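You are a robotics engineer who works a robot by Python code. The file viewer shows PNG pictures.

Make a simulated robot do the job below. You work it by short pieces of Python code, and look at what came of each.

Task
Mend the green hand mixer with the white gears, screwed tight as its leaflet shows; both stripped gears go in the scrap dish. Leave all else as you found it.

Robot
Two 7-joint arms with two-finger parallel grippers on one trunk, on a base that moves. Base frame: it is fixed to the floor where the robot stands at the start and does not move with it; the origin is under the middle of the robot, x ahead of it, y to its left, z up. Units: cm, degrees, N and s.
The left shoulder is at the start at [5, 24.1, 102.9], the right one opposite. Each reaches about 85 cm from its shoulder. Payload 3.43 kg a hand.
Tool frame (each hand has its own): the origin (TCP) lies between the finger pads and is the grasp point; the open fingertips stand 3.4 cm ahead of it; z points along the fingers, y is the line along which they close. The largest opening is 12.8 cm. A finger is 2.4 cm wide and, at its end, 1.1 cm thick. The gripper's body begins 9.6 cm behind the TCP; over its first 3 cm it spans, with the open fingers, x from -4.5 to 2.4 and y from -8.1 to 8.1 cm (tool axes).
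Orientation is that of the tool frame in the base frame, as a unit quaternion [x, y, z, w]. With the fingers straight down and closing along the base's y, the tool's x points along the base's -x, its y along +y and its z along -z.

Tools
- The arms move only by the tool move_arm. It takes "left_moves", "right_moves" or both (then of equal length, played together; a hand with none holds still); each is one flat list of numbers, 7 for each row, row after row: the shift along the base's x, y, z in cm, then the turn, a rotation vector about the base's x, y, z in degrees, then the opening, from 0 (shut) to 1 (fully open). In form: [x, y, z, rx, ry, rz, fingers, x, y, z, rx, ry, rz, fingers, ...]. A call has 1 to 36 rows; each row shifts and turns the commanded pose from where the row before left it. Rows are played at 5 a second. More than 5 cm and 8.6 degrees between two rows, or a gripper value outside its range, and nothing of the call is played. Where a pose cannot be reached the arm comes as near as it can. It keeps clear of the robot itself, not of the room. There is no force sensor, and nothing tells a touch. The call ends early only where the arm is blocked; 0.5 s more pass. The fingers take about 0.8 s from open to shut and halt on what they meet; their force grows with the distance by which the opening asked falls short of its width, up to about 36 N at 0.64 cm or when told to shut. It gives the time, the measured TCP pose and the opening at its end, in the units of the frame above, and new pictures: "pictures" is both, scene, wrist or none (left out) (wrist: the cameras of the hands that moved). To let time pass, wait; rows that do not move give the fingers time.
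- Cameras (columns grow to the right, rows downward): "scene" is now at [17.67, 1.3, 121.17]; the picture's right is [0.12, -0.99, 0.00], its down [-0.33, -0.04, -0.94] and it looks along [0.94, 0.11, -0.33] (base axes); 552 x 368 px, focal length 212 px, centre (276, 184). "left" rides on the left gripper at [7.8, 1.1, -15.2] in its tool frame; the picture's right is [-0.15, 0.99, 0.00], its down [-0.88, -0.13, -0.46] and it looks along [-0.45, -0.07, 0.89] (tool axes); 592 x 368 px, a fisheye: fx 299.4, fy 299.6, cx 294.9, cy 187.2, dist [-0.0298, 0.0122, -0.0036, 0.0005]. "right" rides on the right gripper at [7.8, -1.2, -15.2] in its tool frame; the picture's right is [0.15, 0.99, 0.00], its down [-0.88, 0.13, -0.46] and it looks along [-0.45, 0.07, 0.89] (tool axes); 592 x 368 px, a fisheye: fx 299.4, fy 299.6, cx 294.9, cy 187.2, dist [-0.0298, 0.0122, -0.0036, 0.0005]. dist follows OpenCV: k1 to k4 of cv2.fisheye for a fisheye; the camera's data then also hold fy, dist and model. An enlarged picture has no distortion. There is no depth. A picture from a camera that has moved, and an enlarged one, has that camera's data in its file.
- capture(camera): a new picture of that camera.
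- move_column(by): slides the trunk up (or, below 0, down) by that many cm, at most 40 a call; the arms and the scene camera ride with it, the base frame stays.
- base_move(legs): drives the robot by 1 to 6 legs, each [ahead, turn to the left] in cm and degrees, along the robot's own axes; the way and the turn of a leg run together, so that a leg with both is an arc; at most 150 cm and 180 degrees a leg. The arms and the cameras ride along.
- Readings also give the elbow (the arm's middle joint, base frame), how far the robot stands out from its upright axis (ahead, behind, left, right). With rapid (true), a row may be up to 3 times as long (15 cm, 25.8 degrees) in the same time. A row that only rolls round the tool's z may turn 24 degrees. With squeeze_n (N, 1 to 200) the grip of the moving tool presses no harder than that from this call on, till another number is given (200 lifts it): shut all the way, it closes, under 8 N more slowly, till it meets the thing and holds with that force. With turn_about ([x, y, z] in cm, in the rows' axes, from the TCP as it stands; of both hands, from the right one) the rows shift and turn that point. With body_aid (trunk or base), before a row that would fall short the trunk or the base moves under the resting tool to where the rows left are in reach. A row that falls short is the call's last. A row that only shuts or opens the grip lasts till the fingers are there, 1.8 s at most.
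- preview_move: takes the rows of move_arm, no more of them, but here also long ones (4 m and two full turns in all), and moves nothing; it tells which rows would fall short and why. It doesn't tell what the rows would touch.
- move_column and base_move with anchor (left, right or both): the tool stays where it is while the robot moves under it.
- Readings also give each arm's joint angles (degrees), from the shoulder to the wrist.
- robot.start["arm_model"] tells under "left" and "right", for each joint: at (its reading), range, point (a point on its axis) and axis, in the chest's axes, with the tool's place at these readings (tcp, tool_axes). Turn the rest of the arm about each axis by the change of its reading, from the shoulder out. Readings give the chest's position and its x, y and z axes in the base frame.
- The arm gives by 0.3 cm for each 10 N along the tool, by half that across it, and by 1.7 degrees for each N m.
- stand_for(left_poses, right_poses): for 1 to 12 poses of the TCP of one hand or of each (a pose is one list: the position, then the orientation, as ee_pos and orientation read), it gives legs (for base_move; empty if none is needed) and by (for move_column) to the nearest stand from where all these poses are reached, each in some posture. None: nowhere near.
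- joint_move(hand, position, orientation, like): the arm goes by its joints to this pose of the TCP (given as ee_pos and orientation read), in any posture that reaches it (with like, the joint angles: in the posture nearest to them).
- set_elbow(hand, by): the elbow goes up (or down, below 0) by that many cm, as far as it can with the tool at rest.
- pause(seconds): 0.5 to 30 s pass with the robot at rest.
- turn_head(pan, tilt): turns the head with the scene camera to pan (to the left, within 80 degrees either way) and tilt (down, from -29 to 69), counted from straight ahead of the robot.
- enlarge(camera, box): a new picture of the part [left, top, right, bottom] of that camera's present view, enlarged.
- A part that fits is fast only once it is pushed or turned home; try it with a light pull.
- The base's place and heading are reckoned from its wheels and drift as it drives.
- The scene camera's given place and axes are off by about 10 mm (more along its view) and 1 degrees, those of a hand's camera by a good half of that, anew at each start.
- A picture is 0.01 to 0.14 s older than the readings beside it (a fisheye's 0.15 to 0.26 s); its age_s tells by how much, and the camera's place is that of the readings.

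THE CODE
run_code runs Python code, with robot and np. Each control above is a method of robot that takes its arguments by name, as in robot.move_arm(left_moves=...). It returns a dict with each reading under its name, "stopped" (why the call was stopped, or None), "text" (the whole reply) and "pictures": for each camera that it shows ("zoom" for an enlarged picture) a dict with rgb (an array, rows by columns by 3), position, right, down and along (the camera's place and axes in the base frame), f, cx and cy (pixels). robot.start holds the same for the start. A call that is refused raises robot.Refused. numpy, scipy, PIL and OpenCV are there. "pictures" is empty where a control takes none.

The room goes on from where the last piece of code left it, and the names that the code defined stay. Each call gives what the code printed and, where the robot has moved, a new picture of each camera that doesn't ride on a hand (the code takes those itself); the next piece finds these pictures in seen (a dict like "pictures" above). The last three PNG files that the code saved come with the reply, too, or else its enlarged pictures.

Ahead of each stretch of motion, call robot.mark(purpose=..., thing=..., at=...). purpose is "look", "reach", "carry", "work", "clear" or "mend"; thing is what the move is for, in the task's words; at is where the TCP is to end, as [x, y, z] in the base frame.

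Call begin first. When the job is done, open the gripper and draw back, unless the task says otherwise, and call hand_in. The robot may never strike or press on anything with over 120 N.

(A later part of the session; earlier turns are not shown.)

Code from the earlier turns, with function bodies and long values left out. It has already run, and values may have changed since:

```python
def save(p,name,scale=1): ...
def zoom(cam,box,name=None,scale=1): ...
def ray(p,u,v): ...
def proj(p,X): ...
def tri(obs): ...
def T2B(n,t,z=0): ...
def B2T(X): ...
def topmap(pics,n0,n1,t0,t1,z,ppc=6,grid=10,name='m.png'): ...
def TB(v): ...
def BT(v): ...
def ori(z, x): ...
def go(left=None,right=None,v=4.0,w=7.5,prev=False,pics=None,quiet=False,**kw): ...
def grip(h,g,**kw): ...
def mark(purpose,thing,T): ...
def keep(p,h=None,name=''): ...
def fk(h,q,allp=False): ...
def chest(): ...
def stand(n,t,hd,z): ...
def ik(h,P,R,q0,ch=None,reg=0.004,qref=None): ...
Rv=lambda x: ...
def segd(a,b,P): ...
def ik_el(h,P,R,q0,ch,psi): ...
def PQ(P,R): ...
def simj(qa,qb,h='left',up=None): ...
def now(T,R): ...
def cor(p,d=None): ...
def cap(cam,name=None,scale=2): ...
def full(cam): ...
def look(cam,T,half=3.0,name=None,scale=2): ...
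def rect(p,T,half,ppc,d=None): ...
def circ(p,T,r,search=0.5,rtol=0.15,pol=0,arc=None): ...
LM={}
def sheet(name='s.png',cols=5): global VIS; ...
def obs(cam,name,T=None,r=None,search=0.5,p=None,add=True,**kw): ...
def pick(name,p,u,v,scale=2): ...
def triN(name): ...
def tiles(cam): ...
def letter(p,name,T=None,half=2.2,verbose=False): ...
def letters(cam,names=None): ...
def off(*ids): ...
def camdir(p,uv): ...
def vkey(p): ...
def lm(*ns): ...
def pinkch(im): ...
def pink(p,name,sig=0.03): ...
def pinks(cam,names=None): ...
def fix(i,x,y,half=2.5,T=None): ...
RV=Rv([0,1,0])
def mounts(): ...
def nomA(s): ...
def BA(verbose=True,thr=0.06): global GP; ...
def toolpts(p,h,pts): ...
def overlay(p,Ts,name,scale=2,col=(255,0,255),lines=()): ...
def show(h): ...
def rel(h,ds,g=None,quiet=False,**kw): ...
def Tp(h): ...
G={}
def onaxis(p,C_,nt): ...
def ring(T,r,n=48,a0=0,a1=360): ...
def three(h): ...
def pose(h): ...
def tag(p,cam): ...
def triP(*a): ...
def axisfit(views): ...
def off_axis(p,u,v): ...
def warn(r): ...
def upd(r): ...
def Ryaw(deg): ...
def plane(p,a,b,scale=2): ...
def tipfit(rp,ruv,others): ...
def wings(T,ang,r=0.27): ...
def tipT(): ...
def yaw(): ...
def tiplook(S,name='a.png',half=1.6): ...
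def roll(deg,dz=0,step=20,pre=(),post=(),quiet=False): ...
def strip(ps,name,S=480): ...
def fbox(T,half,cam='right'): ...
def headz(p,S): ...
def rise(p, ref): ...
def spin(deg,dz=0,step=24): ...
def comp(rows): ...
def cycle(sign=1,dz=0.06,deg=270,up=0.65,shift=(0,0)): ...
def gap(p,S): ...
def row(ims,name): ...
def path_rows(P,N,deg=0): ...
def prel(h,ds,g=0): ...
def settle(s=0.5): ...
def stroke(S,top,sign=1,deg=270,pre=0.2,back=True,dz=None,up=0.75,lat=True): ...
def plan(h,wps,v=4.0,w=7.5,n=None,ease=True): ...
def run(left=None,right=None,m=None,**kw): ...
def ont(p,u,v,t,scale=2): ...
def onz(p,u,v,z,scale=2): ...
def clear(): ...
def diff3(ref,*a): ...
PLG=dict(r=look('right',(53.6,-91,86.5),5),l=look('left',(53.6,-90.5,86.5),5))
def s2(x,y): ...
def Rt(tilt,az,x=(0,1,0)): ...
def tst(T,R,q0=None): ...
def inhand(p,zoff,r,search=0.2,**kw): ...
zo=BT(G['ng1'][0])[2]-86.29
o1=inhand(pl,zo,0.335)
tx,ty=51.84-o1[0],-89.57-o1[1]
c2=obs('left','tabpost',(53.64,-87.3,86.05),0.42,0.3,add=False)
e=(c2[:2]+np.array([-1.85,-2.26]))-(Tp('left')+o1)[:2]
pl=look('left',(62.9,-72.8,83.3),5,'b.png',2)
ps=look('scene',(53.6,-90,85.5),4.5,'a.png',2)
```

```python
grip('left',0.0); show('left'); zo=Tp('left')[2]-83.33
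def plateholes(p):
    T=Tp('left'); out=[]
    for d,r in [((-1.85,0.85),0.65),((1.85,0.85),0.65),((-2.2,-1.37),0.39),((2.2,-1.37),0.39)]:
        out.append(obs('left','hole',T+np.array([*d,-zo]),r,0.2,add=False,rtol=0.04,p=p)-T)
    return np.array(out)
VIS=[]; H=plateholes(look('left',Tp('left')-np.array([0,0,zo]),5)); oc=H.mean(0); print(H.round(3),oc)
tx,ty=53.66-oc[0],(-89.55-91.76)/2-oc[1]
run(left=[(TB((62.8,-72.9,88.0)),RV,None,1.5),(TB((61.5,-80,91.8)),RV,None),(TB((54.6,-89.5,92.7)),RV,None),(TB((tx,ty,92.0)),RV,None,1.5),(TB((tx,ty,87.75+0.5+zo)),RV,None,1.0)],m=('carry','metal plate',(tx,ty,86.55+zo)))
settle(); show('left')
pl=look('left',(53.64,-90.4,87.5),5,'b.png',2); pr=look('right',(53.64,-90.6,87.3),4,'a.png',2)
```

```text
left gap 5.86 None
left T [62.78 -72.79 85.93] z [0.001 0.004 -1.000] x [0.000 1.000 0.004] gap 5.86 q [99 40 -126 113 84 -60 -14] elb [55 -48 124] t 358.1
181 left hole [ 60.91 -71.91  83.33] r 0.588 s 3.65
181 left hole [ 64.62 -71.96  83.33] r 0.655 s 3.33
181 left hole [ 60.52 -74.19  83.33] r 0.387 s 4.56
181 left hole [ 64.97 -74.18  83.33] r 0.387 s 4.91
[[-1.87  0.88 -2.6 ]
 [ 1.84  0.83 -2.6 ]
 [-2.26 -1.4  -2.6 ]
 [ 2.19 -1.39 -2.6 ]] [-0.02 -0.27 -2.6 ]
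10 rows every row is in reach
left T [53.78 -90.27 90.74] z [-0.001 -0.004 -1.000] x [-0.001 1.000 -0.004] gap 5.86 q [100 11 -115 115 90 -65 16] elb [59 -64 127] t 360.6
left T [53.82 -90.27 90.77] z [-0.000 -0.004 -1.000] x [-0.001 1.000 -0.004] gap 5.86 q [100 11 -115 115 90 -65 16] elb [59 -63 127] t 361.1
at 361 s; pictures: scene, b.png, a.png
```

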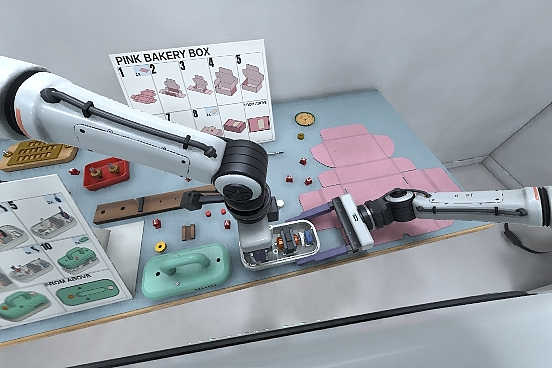

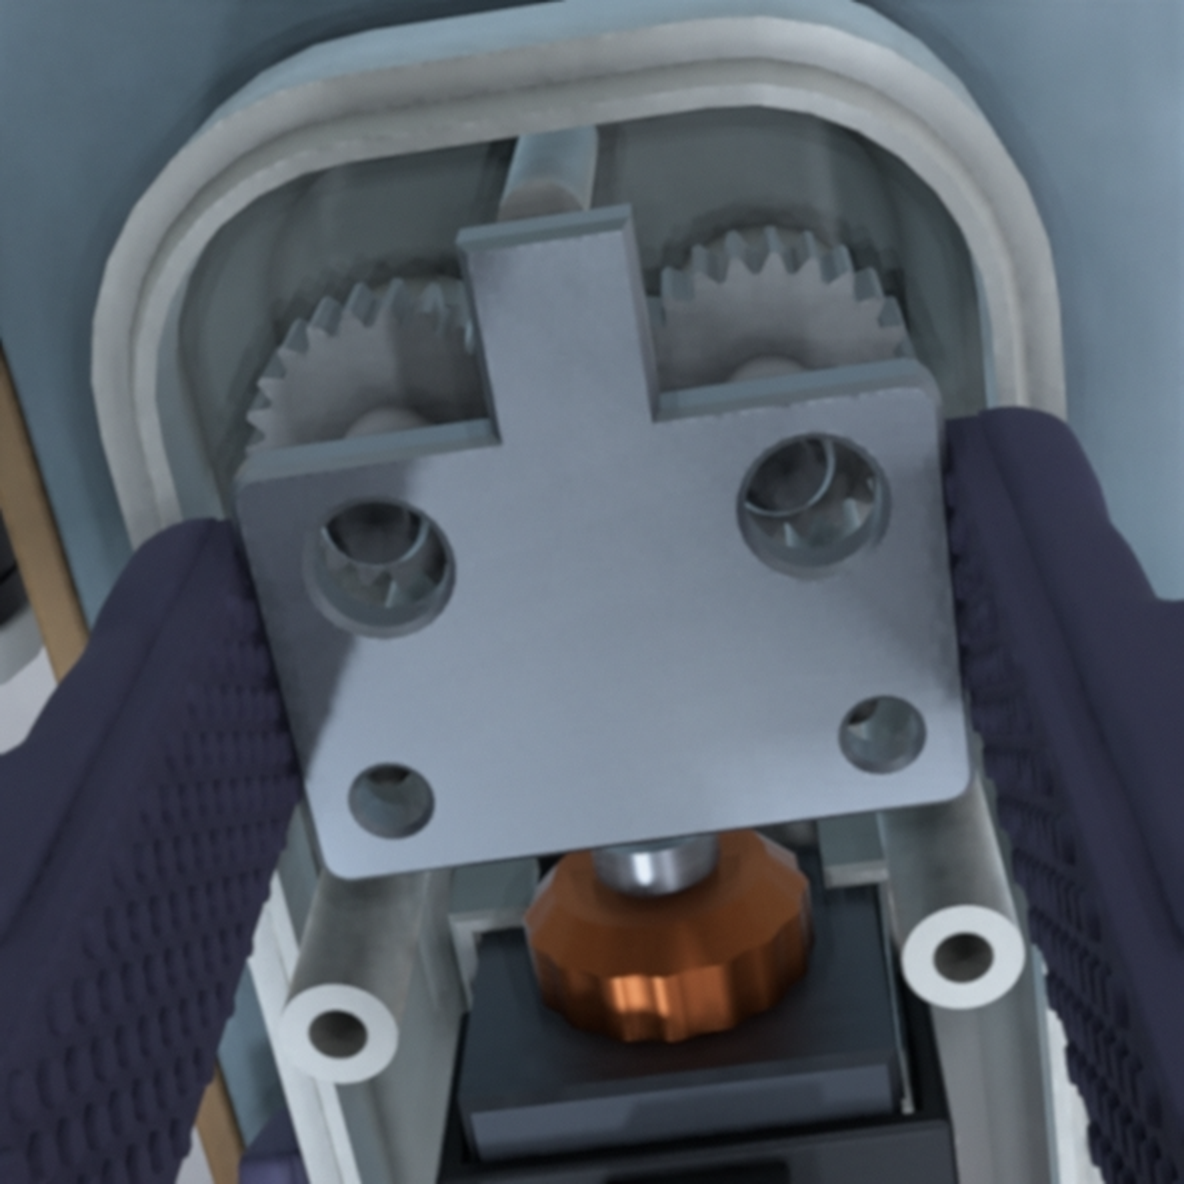

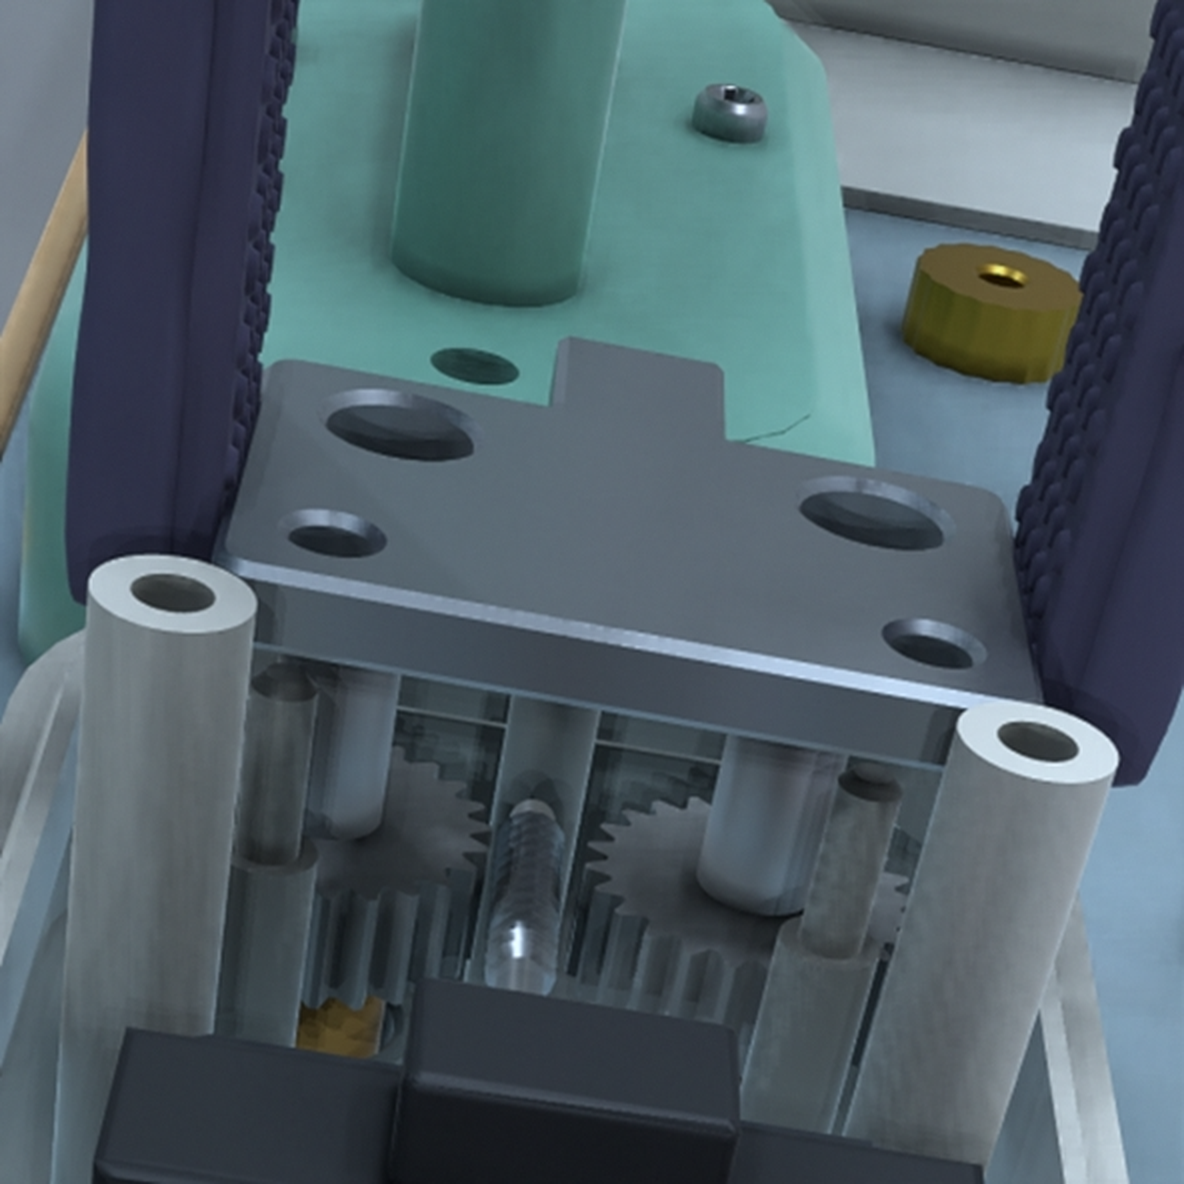

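```python
def posts(p): return np.array([obs('left',nm,add=False,p=p,search=0.25,rtol=0.04) for nm in ('pn','pf')])
VIS=[]
P0=posts(PLG['l']); H0s=np.array([obs('left','hole',T,r,0.2,add=False,rtol=0.04,p=PLG['l']) for T,r in [((51.79,-89.56,86.55),0.65),((55.49,-89.56,86.55),0.65),((51.43,-91.77,86.55),0.39),((55.84,-91.77,86.55),0.39)]])
ref=(H0s[1:].mean(0)-P0.mean(0))[:2]
def plate_err(p):
    P1=posts(p); H1=plateholes(p)+Tp('left'); e=ref-(H1[1:].mean(0)-P1.mean(0))[:2]
    yw=np.degrees(np.arctan2(*(P1[1]-P1[0])[[1,0]])-np.arctan2(*(H1[3]-H1[2])[[1,0]])); return e,yw
e,yw=plate_err(pl); print('seated',ref,H0s[2:].mean(0)-P0.mean(0),'correction',e,'yaw',yw); sheet('c.png',6)
```

```text
181 left pn [ 50.55 -93.91  88.69] r 0.479 s 2.3
181 left pf [ 56.48 -93.71  88.69] r 0.555 s 4.39
181 left hole [ 51.73 -89.53  86.55] r 0.645 s 3.69
181 left hole [ 55.44 -89.53  86.55] r 0.646 s 3.98
181 left hole [ 51.38 -91.74  86.55] r 0.383 s 2.85
181 left hole [ 55.79 -91.74  86.55] r 0.385 s 2.89
181 left pn [ 50.48 -93.7   88.69] r 0.458 s 2.56
181 left pf [ 56.49 -93.78  88.69] r 0.558 s 5.33
181 left hole [ 51.91 -89.46  88.18] r 0.658 s 3.11
181 left hole [ 55.65 -89.45  88.18] r 0.655 s 3.14
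181 left hole [ 51.55 -91.7   88.18] r 0.39 s 4.23
181 left hole [ 56.01 -91.68  88.18] r 0.39 s 3.89
seated [0.69 2.81] [ 0.07  2.07 -2.14] correction [-0.23  0.01] yaw -0.996028210223376
at 361 s; pictures: c.png
```

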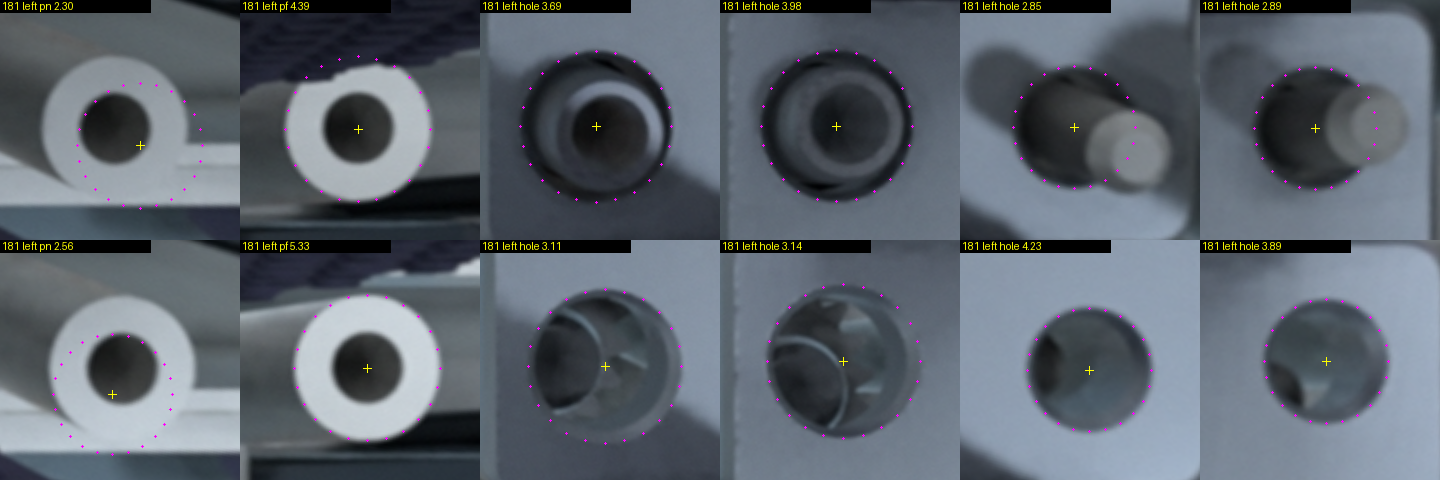

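```python
def posts(p,cam='left'): return np.array([obs(cam,'post',LM[nm]['T'],0.27,0.3,add=False,p=p,rtol=0.06,pol=1) for nm in ('pn','pf')])
VIS=[]; P0=posts(PLG['l']); ref=(H0s[1:].mean(0)-P0.mean(0))[:2]
e,yw=plate_err(pl); print('seated',ref,H0s[2:].mean(0)-P0.mean(0),'correction',e,'yaw',yw)
```

```text
181 left post [ 50.68 -93.72  88.69] r 0.269 s 4.56
181 left post [ 56.49 -93.71  88.69] r 0.27 s 5.03
181 left post [ 50.67 -93.78  88.69] r 0.269 s 4.91
181 left post [ 56.49 -93.78  88.69] r 0.269 s 5.25
181 left hole [ 51.91 -89.46  88.18] r 0.658 s 3.11
181 left hole [ 55.65 -89.45  88.18] r 0.655 s 3.14
181 left hole [ 51.55 -91.7   88.18] r 0.39 s 4.23
181 left hole [ 56.01 -91.68  88.18] r 0.39 s 3.89
seated [0.62 2.71] [ 0.    1.98 -2.14] correction [-0.2  -0.12] yaw -0.2877022613226481
at 361 s; pictures: none, as the robot has not moved
```

```python
zo=2.41; e,yw=plate_err(pl); print('correction',e,yw)
mark('work','metal plate',(53.62,-90.45,88.96))
rel('left',[(e[0],e[1],-0.12,0,0,yw),(0,0,0)],quiet=True); settle(); show('left')
pl=look('left',(53.64,-90.4,87.5),5,'b.png',2); pr=look('right',(53.64,-90.6,87.3),4,'a.png',2)
e,yw=plate_err(pl); print('left to go',e,yw)
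```

```text
181 left post [ 50.67 -93.78  88.69] r 0.269 s 4.91
181 left post [ 56.49 -93.78  88.69] r 0.269 s 5.25
181 left hole [ 51.95 -89.39  88.36] r 0.651 s 3.12
181 left hole [ 55.65 -89.38  88.36] r 0.648 s 3.16
181 left hole [ 51.59 -91.61  88.36] r 0.385 s 4.25
181 left hole [ 56.   -91.59  88.36] r 0.385 s 3.91
correction [-0.21 -0.21] -0.2911185176795845
left T [53.68 -90.54 90.76] z [0.000 -0.003 -1.000] x [-0.000 1.000 -0.003] gap 5.86 q [100 10 -115 115 90 -65 16] elb [59 -64 127] t 362.5
181 left post [ 50.74 -93.83  88.69] r 0.27 s 4.59
181 left post [ 56.57 -93.84  88.69] r 0.27 s 5.05
181 left hole [ 51.81 -89.67  88.35] r 0.649 s 3.08
181 left hole [ 55.52 -89.66  88.35] r 0.649 s 3.05
181 left hole [ 51.46 -91.88  88.35] r 0.386 s 4.08
181 left hole [ 55.87 -91.86  88.35] r 0.387 s 3.72
left to go [-0.    0.01] -0.2900070239138771
at 363 s; pictures: scene, b.png, a.png
```

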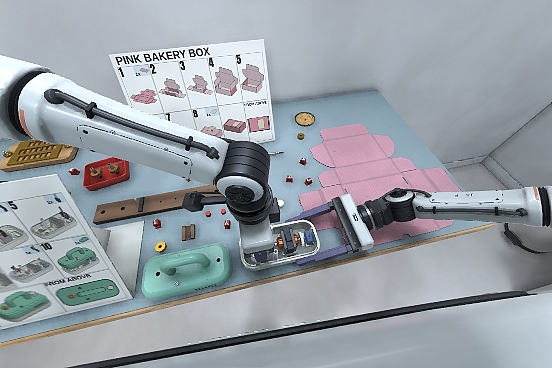

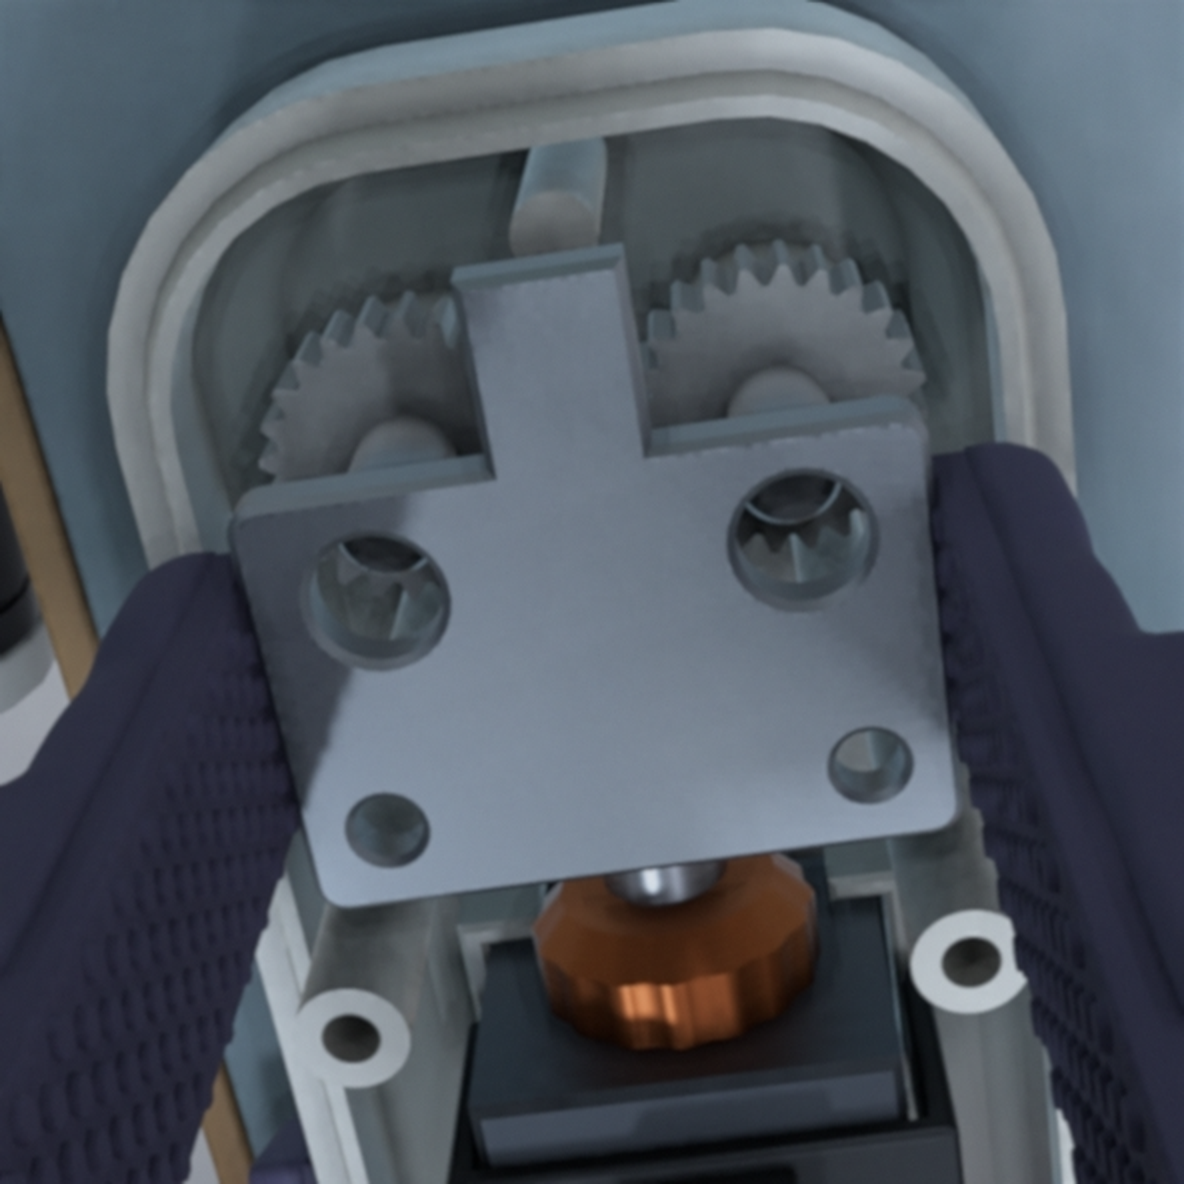

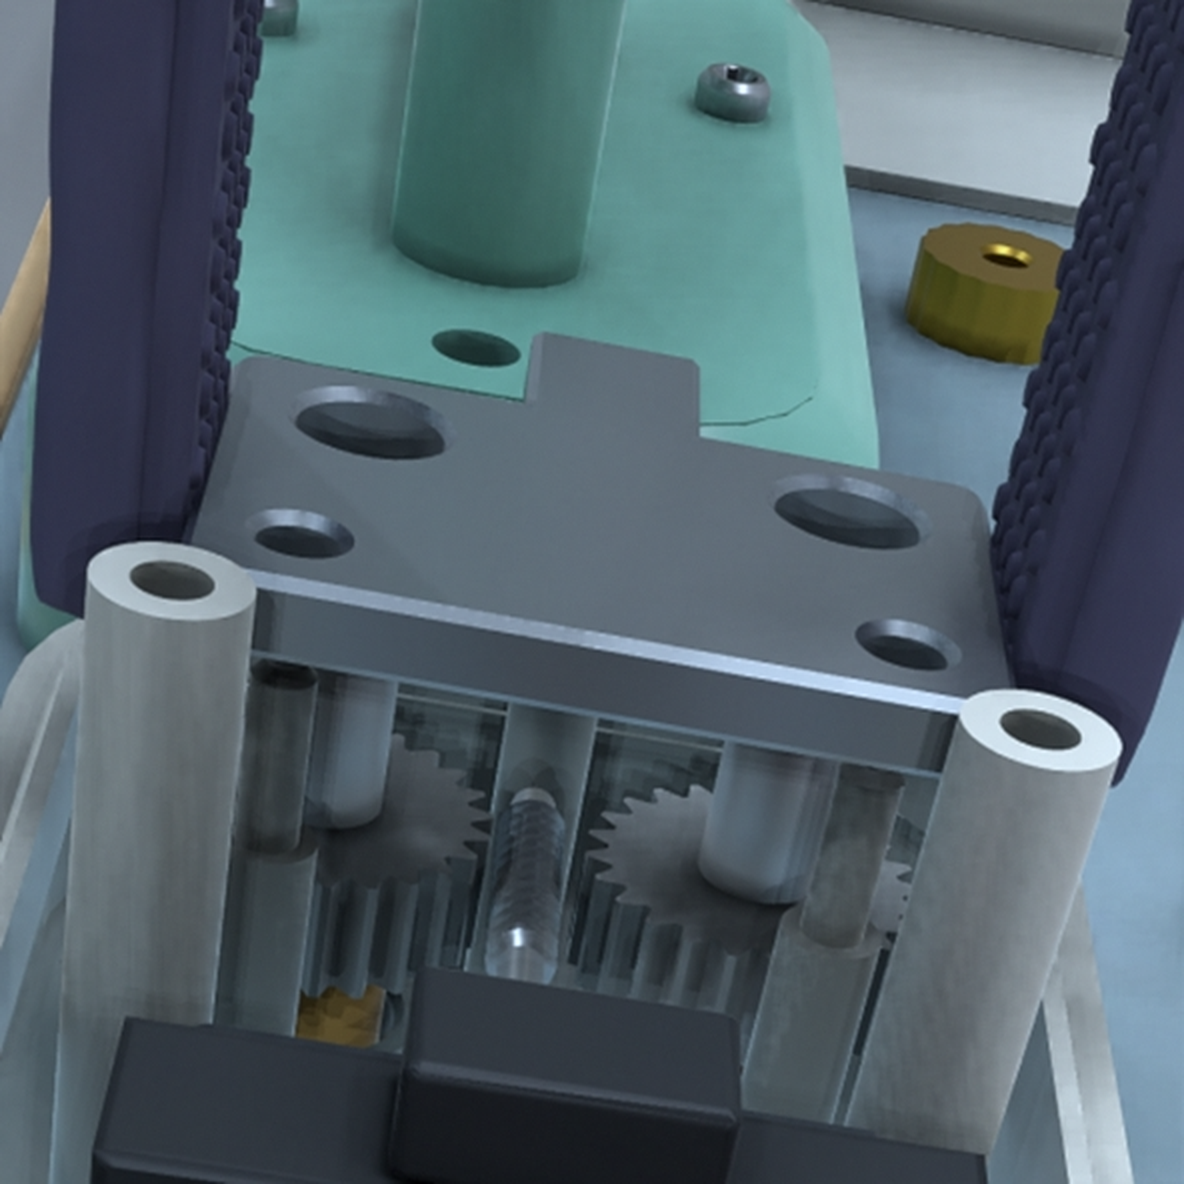

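```python
rel('left',[(0,0.03,-0.2),(0,0,-0.3),(0,0,-0.3),(0,0,-0.25)],quiet=True); show('left')
pl=look('left',(53.64,-90.4,87),5); VIS=[]; Hh=plateholes(pl); print(Hh.round(3))
if abs(Hh[1,1]-0.9)<0.1:
    dz=88.96-Tp('left')[2]-0.02
    rel('left',[(0,0,dz/3)]*3,quiet=True); settle(); show('left')
pl=look('left',(53.64,-90.4,86.5),5,'b.png',2); pr=look('right',(53.6,-91,86.5),5,'a.png',2); print(plateholes(pl).round(3))
save(PLG['r'],'c.png',2)
```

```text
left T [53.61 -90.54 89.64] z [0.000 -0.002 -1.000] x [-0.002 1.000 -0.002] gap 5.86 q [99 10 -116 114 88 -64 17] elb [60 -64 126] t 363.9
181 left hole [ 51.74 -89.66  87.23] r 0.651 s 3.04
181 left hole [ 55.44 -89.64  87.23] r 0.648 s 3.23
181 left hole [ 51.39 -91.87  87.23] r 0.384 s 4.21
181 left hole [ 55.8  -91.85  87.23] r 0.384 s 3.9
[[-1.87  0.88 -2.41]
 [ 1.84  0.9  -2.41]
 [-2.22 -1.33 -2.41]
 [ 2.19 -1.31 -2.41]]
left T [53.57 -90.52 89.18] z [-0.000 -0.001 -1.000] x [-0.002 1.000 -0.001] gap 5.86 q [98 9 -116 114 88 -64 17] elb [60 -64 126] t 365.1
181 left hole [ 51.71 -89.64  86.77] r 0.647 s 3.7
181 left hole [ 55.41 -89.62  86.77] r 0.645 s 4.15
181 left hole [ 51.36 -91.86  86.77] r 0.388 s 3.19
181 left hole [ 55.77 -91.83  86.77] r 0.386 s 3.07
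[[-1.87  0.88 -2.41]
 [ 1.84  0.89 -2.41]
 [-2.22 -1.35 -2.41]
 [ 2.19 -1.31 -2.41]]
at 365 s; pictures: scene, b.png, a.png, c.png
```

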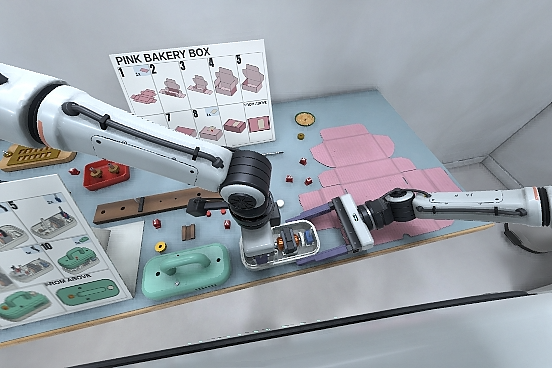

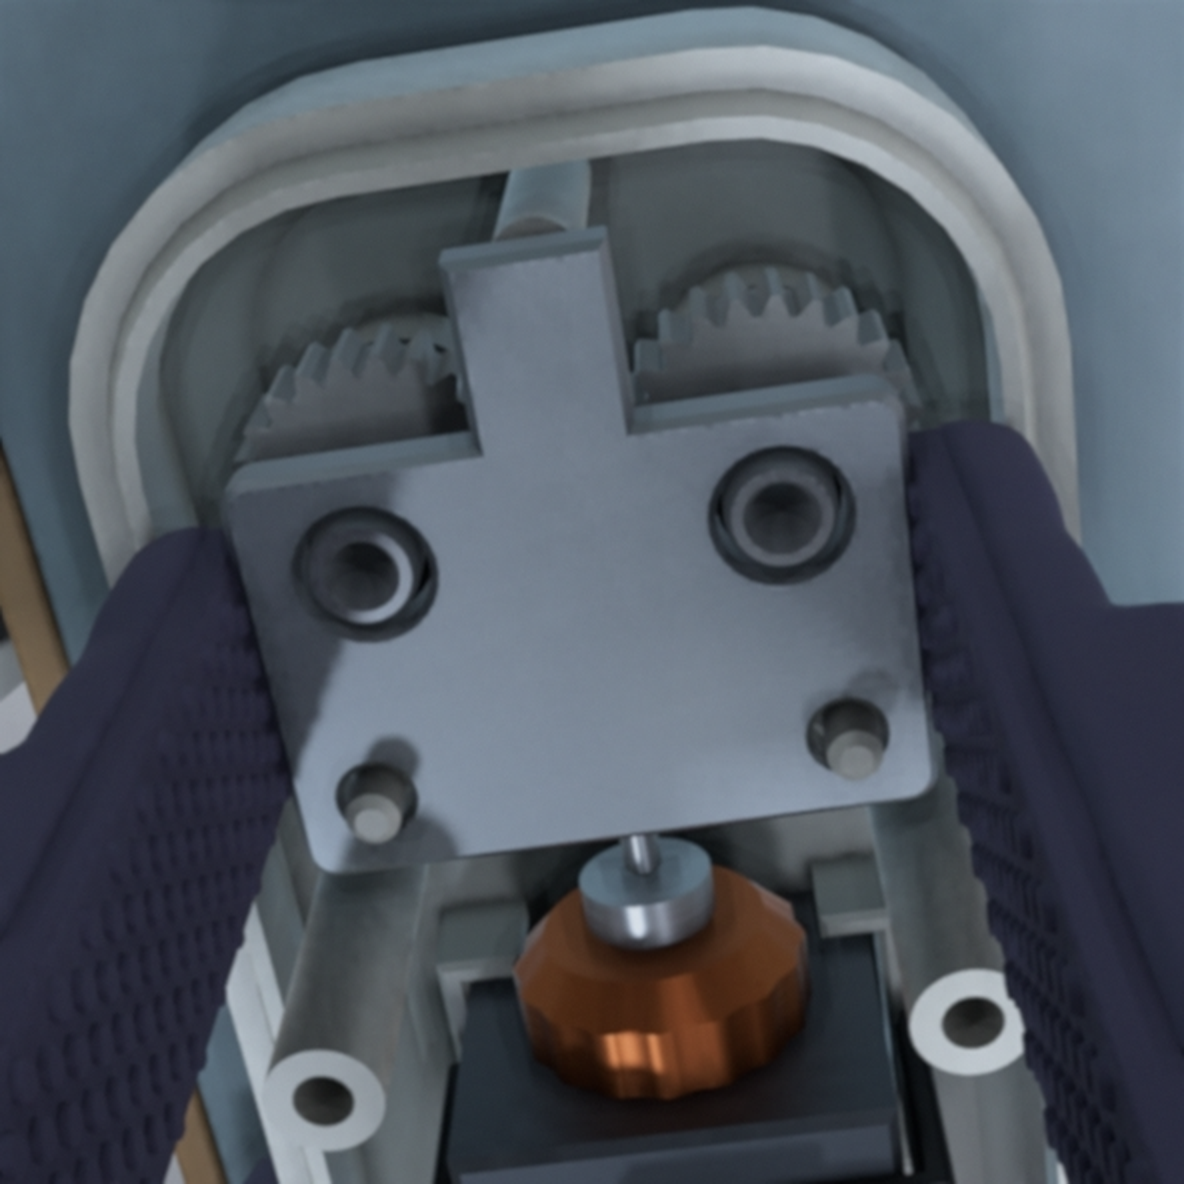

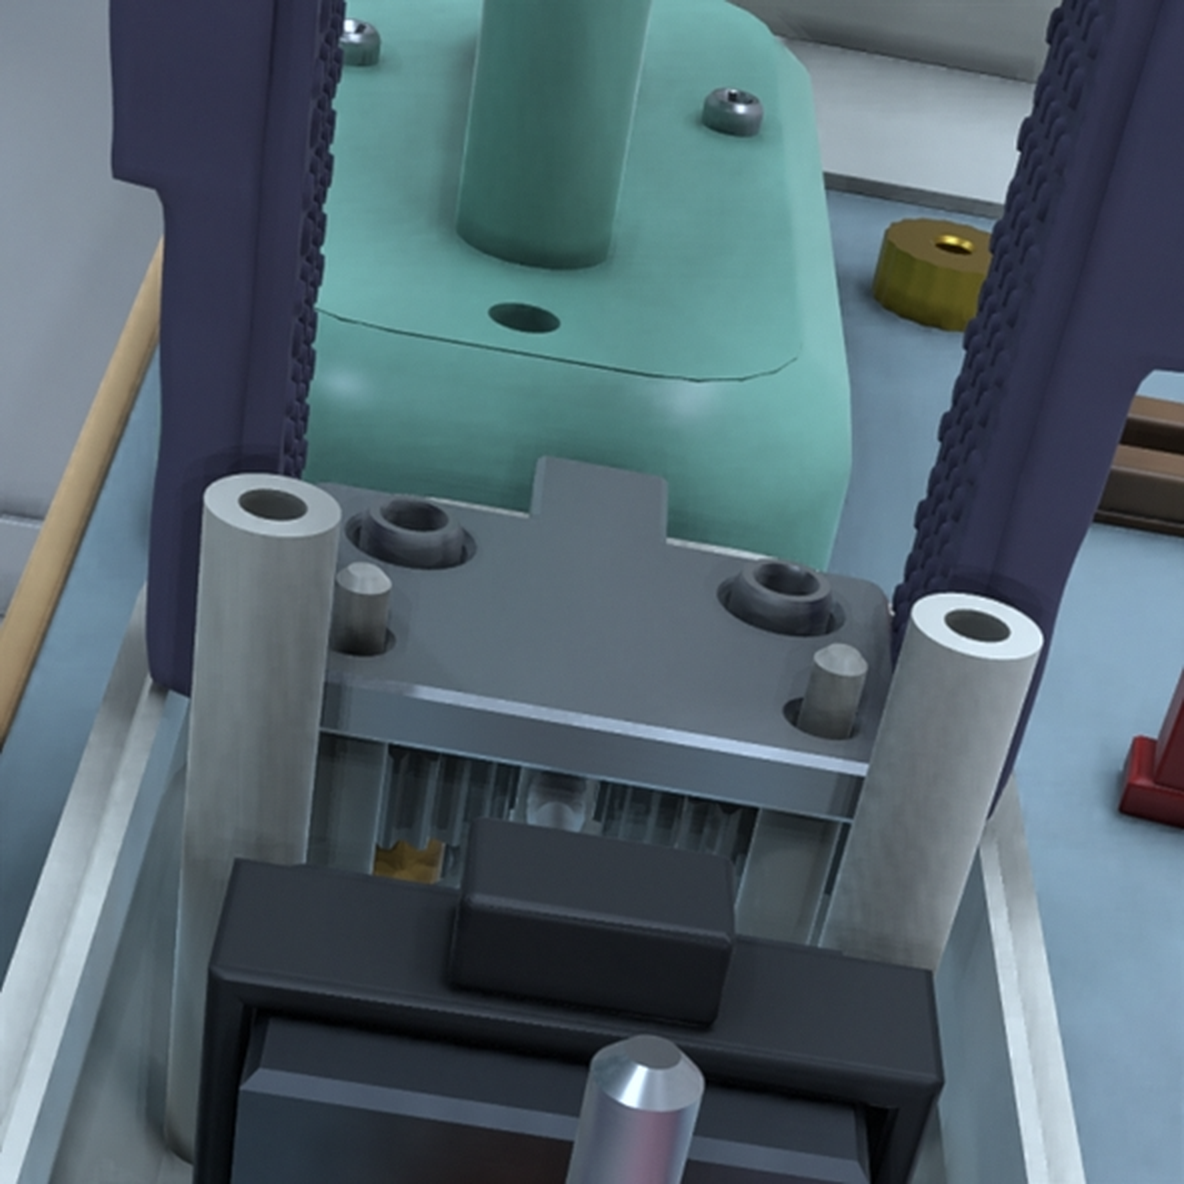

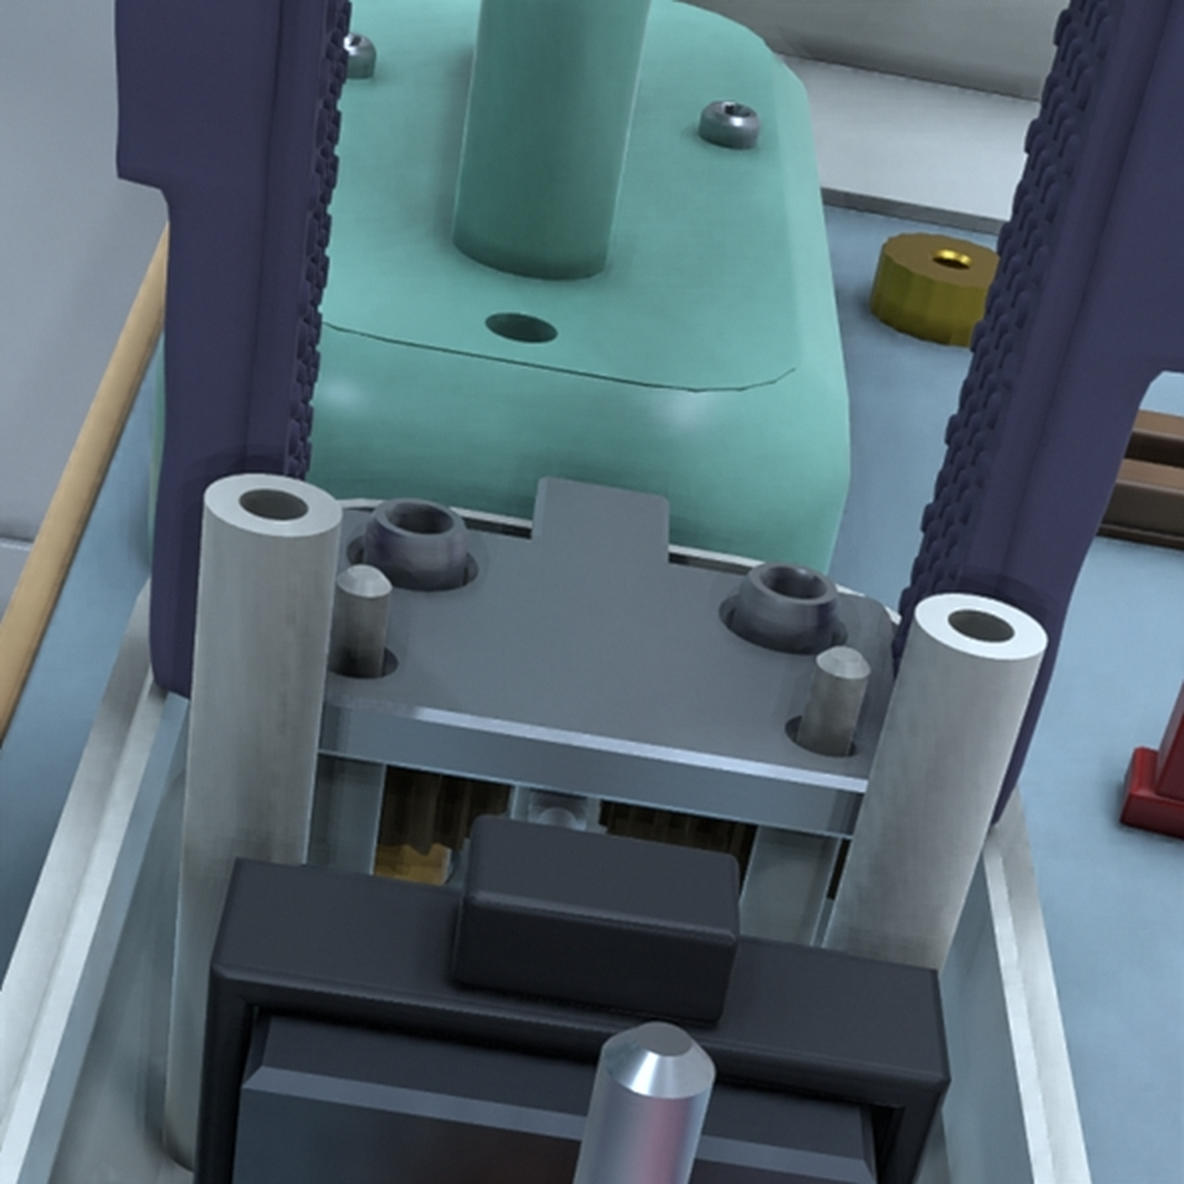

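```python
rel('left',[(0,0.03,-0.2),(0,0,0)],quiet=True); settle(); show('left')
pr=look('right',(53.6,-91,86.5),5,'c.png',2)
mark('clear','metal plate',(53.6,-90.5,92.5))
grip('left',0.53); show('left')
pl=look('left',(53.64,-90.4,86.5),5,'b.png',2); pr=look('right',(53.6,-91,86.5),5,'a.png',2)
```

```text
left T [53.57 -90.53 89.18] z [-0.000 -0.003 -1.000] x [-0.002 1.000 -0.003] gap 5.86 q [98 9 -116 114 87 -64 17] elb [60 -64 126] t 366.1
left gap 6.84 None
left T [53.58 -90.68 89.18] z [0.003 -0.002 -1.000] x [-0.001 1.000 -0.002] gap 6.84 q [98 9 -116 114 87 -64 17] elb [60 -64 126] t 367.1
at 367 s; pictures: scene, c.png, b.png, a.png
```

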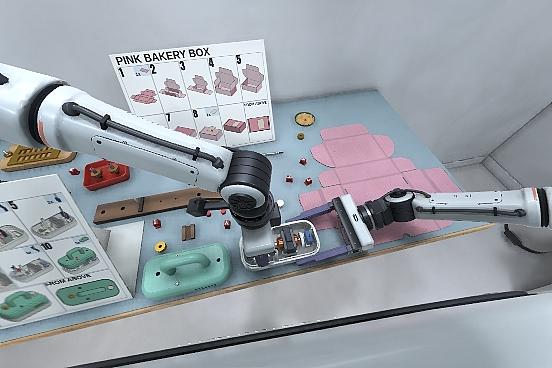

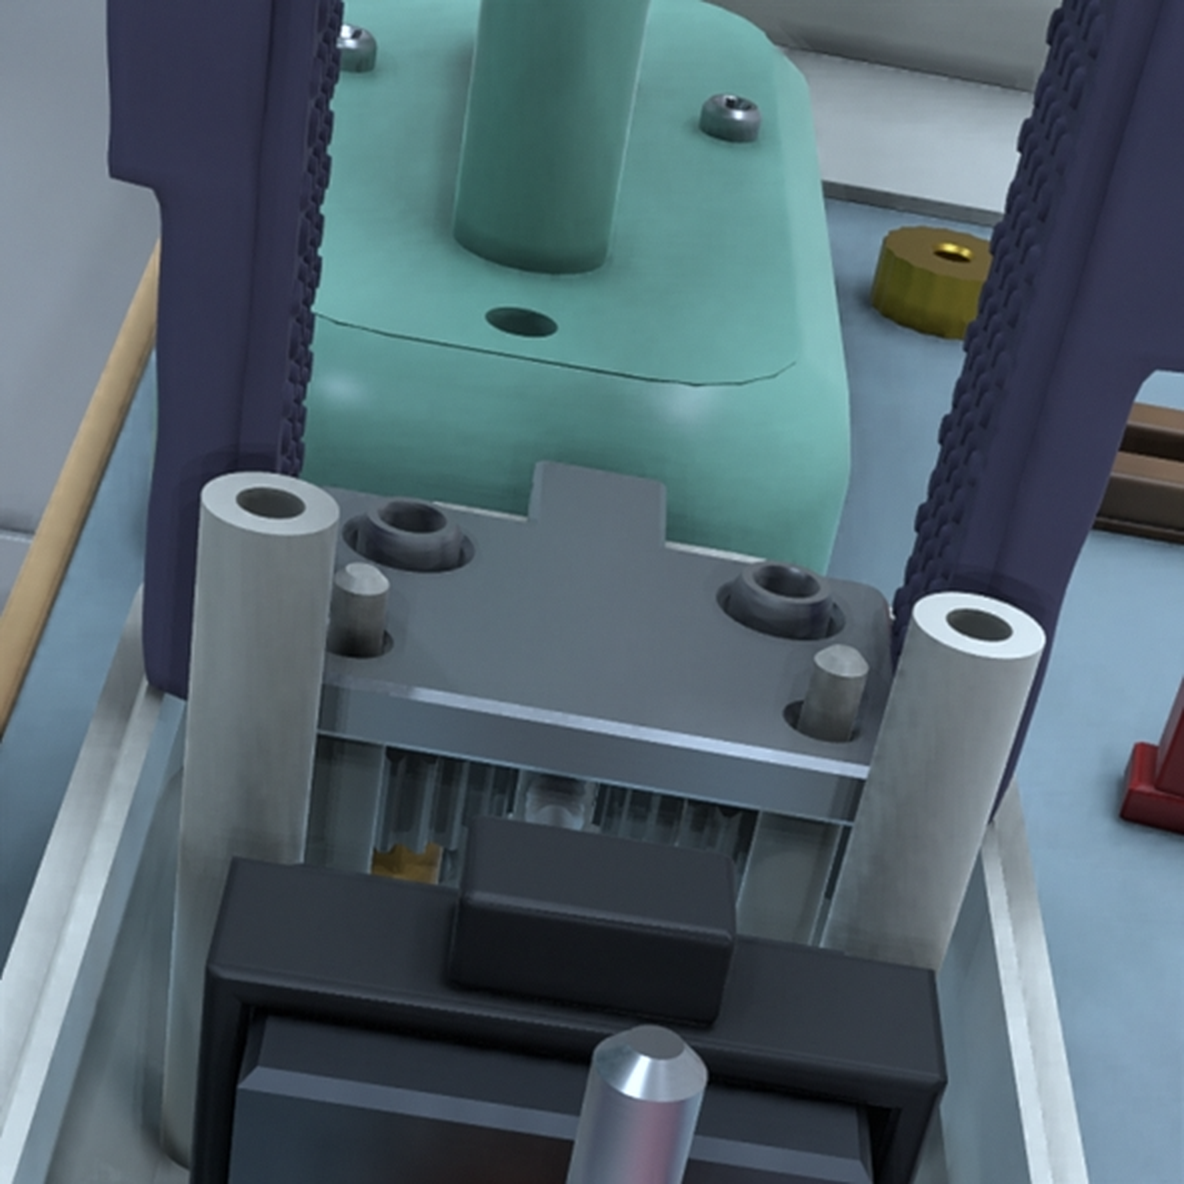

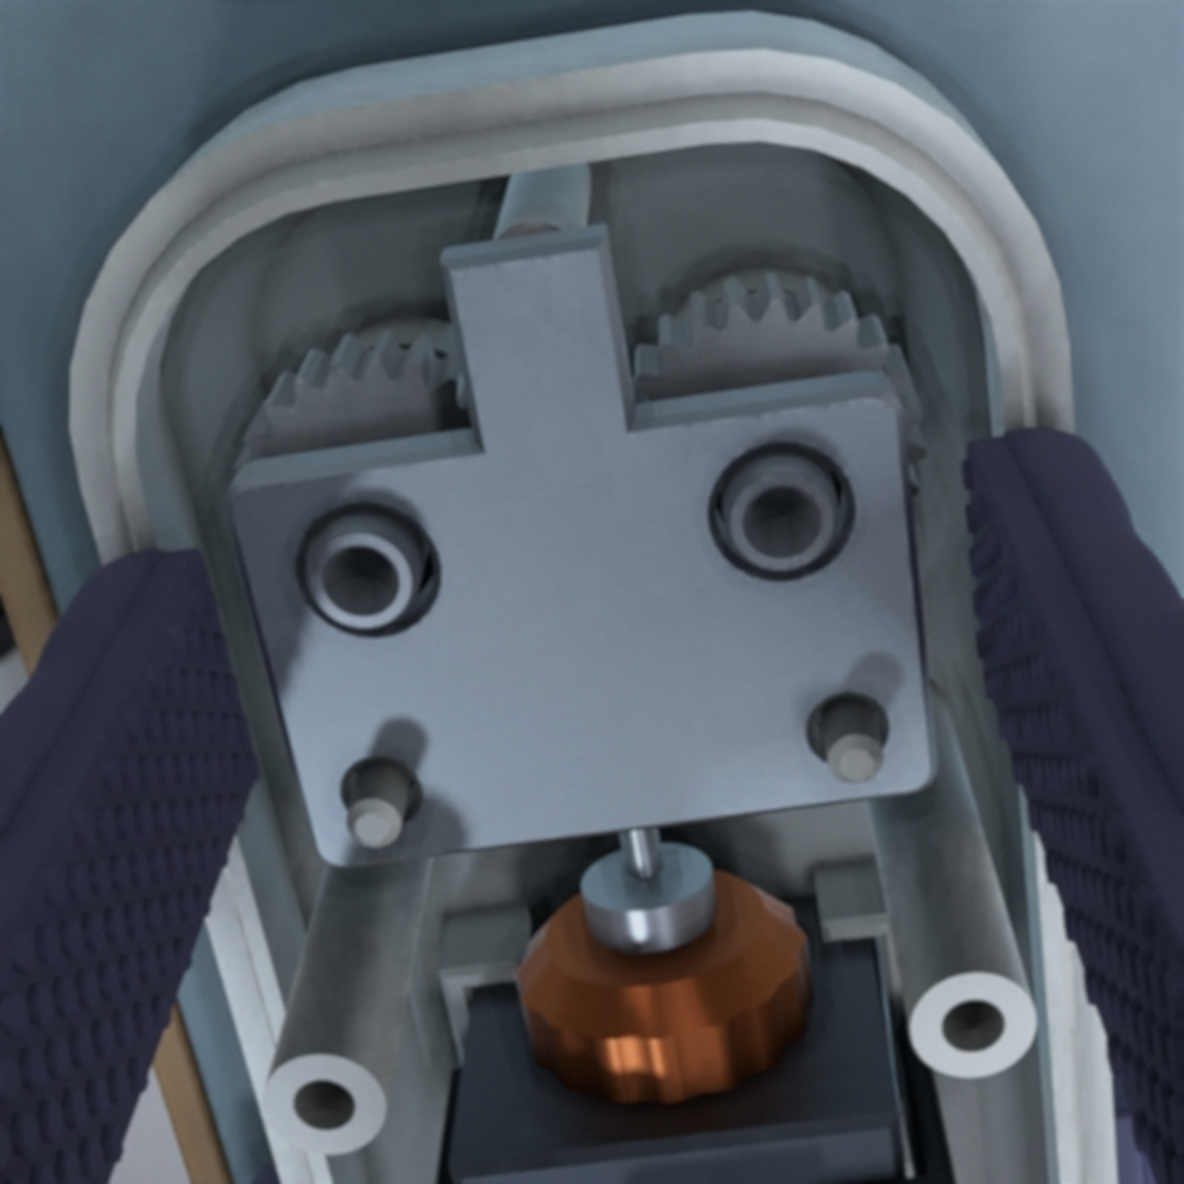

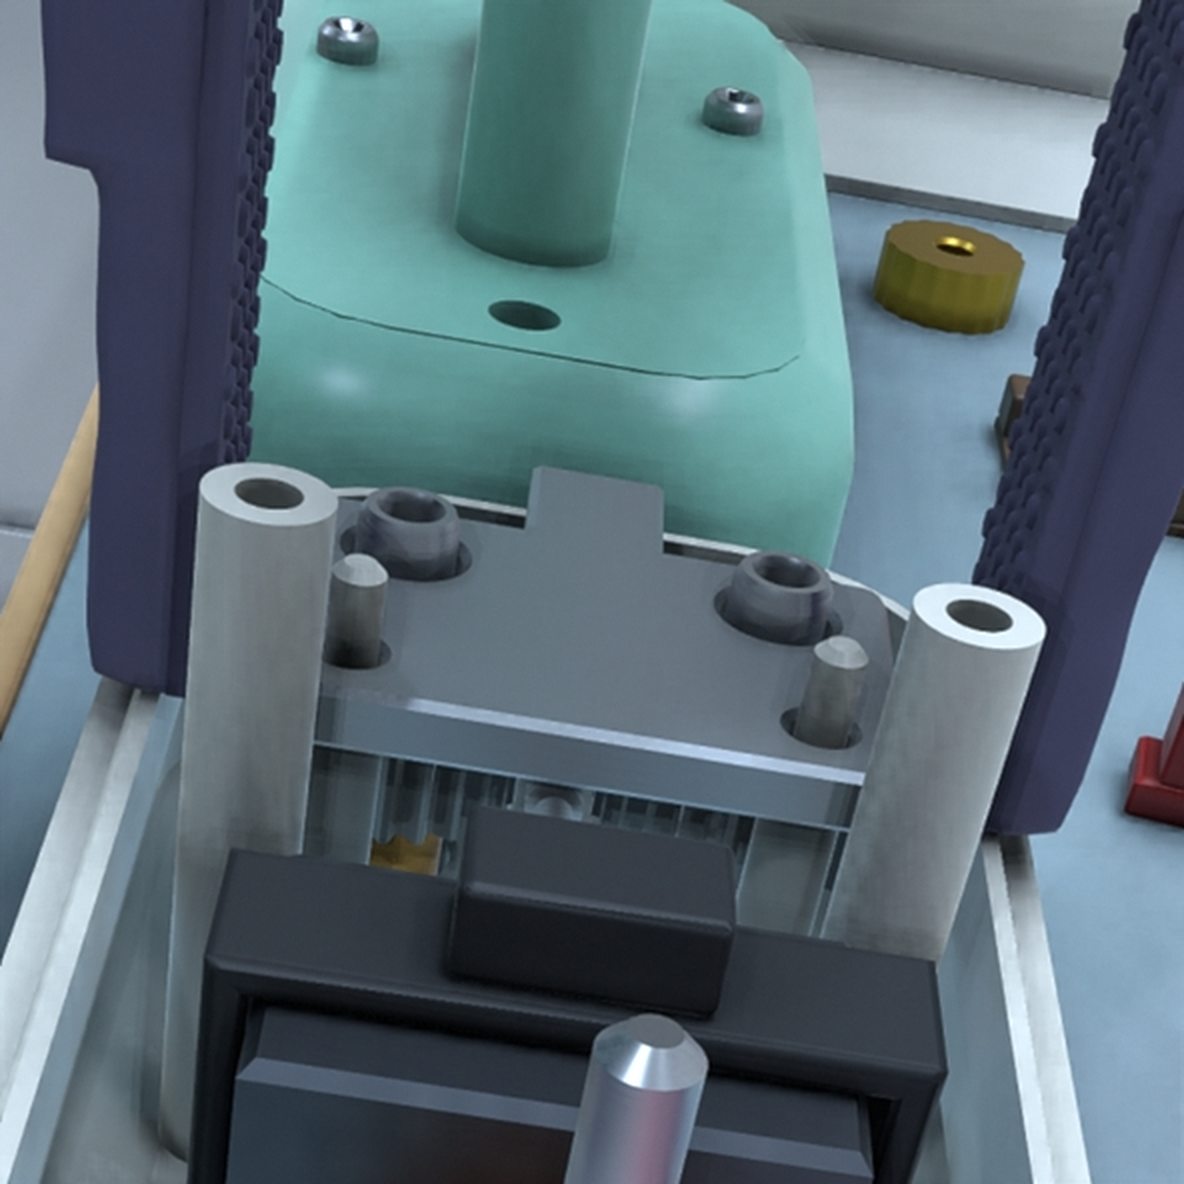

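```python
VIS=[]
def tri_circ(cams,T,r,search=0.4,**kw):
    rays=[]
    for cam in cams:
        p=look(cam,T,max(2.0,r*1.3+search+0.6))
        if p is None: continue
        C_=obs(cam,'c',T,r,search,p=p,add=False,**kw); rays.append((cor(p),*proj(cor(p),TB(C_))[0]))
    if len(rays)<2: return None
    X,e=tri(rays); return BT(X).round(3),e
for T in [(66.45,-82.28,83.25),(66.57,-78.2,83.25)]:
    print(tri_circ(['left','right'],T,0.58,0.5,rtol=0.04))
sheet('a.png')
```

```text
181 left c [ 66.48 -82.41  83.25] r 0.6 s 3.82
181 right c [ 66.49 -82.56  83.25] r 0.579 s 3.22
(array([ 66.54, -82.41,  83.17]), [0.02, 0.02])
181 right c [ 66.62 -78.5   83.25] r 0.578 s 3.14
None
at 367 s; pictures: a.png
```

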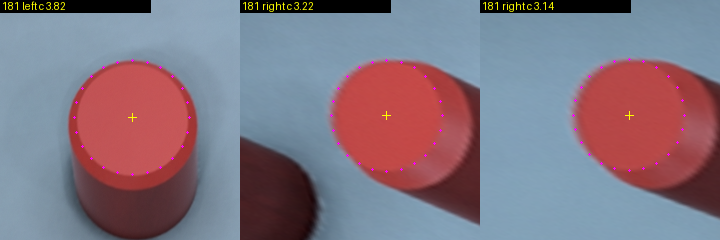

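```python
dz=0.4
run(left=[(TB((53.6,-90.5,92.0+dz)),RV,0.53,2.2),(TB((60,-86.5,92.3+dz)),RV,0.25),(TB((66.3,-82.4,88.8+dz)),RV,0.2),(TB((66.5,-82.22,87.5+dz)),RV,0.2,1.8),(TB((66.5,-82.22,85.85+dz)),RV,0.2,1.3)],m=('reach','red cap',(66.5,-82.22,85.8)))
settle(); show('left')
pl=look('left',(66.5,-82.3,82.8),3,'b.png',2); pr=look('right',(66.5,-82.3,82.8),2.6,'a.png',2); ps=look('scene',(53.6,-90.5,86.5),4.5,'c.png',2)
VIS=[]; c=obs('left','cap',(66.5,-82.38,83.2),0.58,0.3,p=pl,add=False,rtol=0.04); print(c-Tp('left'))
for nm in ('pn','pf'): obs('scene',nm,add=False)
for T in [(51.8,-89.53,86.55),(55.5,-89.53,86.55)]: obs('scene','hole',T,0.65,0.2,add=False,rtol=0.03,pol=1,arc=(-20,200))
for T in [(51.45,-91.73,86.55),(55.85,-91.73,86.55)]: obs('scene','hole',T,0.39,0.2,add=False,rtol=0.03,pol=1,arc=(-20,200))
for T in [(51.8,-89.53,86.95),(55.5,-89.53,86.95)]: obs('scene','sp',T,0.335,0.2,add=False,rtol=0.03)
```

```text
9 rows every row is in reach
left T [66.51 -81.97 85.92] z [-0.003 -0.005 -1.000] x [0.002 1.000 -0.005] gap 2.56 q [93 24 -119 97 90 -62 -13] elb [59 -57 123] t 369.3
left T [66.51 -82.00 85.93] z [-0.003 -0.005 -1.000] x [0.001 1.000 -0.005] gap 2.56 q [93 24 -119 97 90 -62 -13] elb [59 -57 123] t 369.9
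181 left cap [ 66.42 -82.35  83.2 ] r 0.605 s 2.52
[-0.08 -0.35 -2.73]
181 scene pn [ 50.78 -93.77  88.69] r 0.552 s 6.72
181 scene pf [ 56.59 -93.77  88.69] r 0.554 s 5.71
181 scene hole [ 51.8  -89.61  86.55] r 0.652 s 7.68
181 scene hole [ 55.51 -89.61  86.55] r 0.652 s 7.12
181 scene hole [ 51.46 -91.81  86.55] r 0.389 s 6.27
181 scene hole [ 55.87 -91.81  86.55] r 0.389 s 6.06
181 scene sp [ 51.8  -89.54  86.95] r 0.335 s 6.89
181 scene sp [ 55.5  -89.54  86.95] r 0.334 s 6.71
at 370 s; pictures: scene, b.png, a.png, c.png
```

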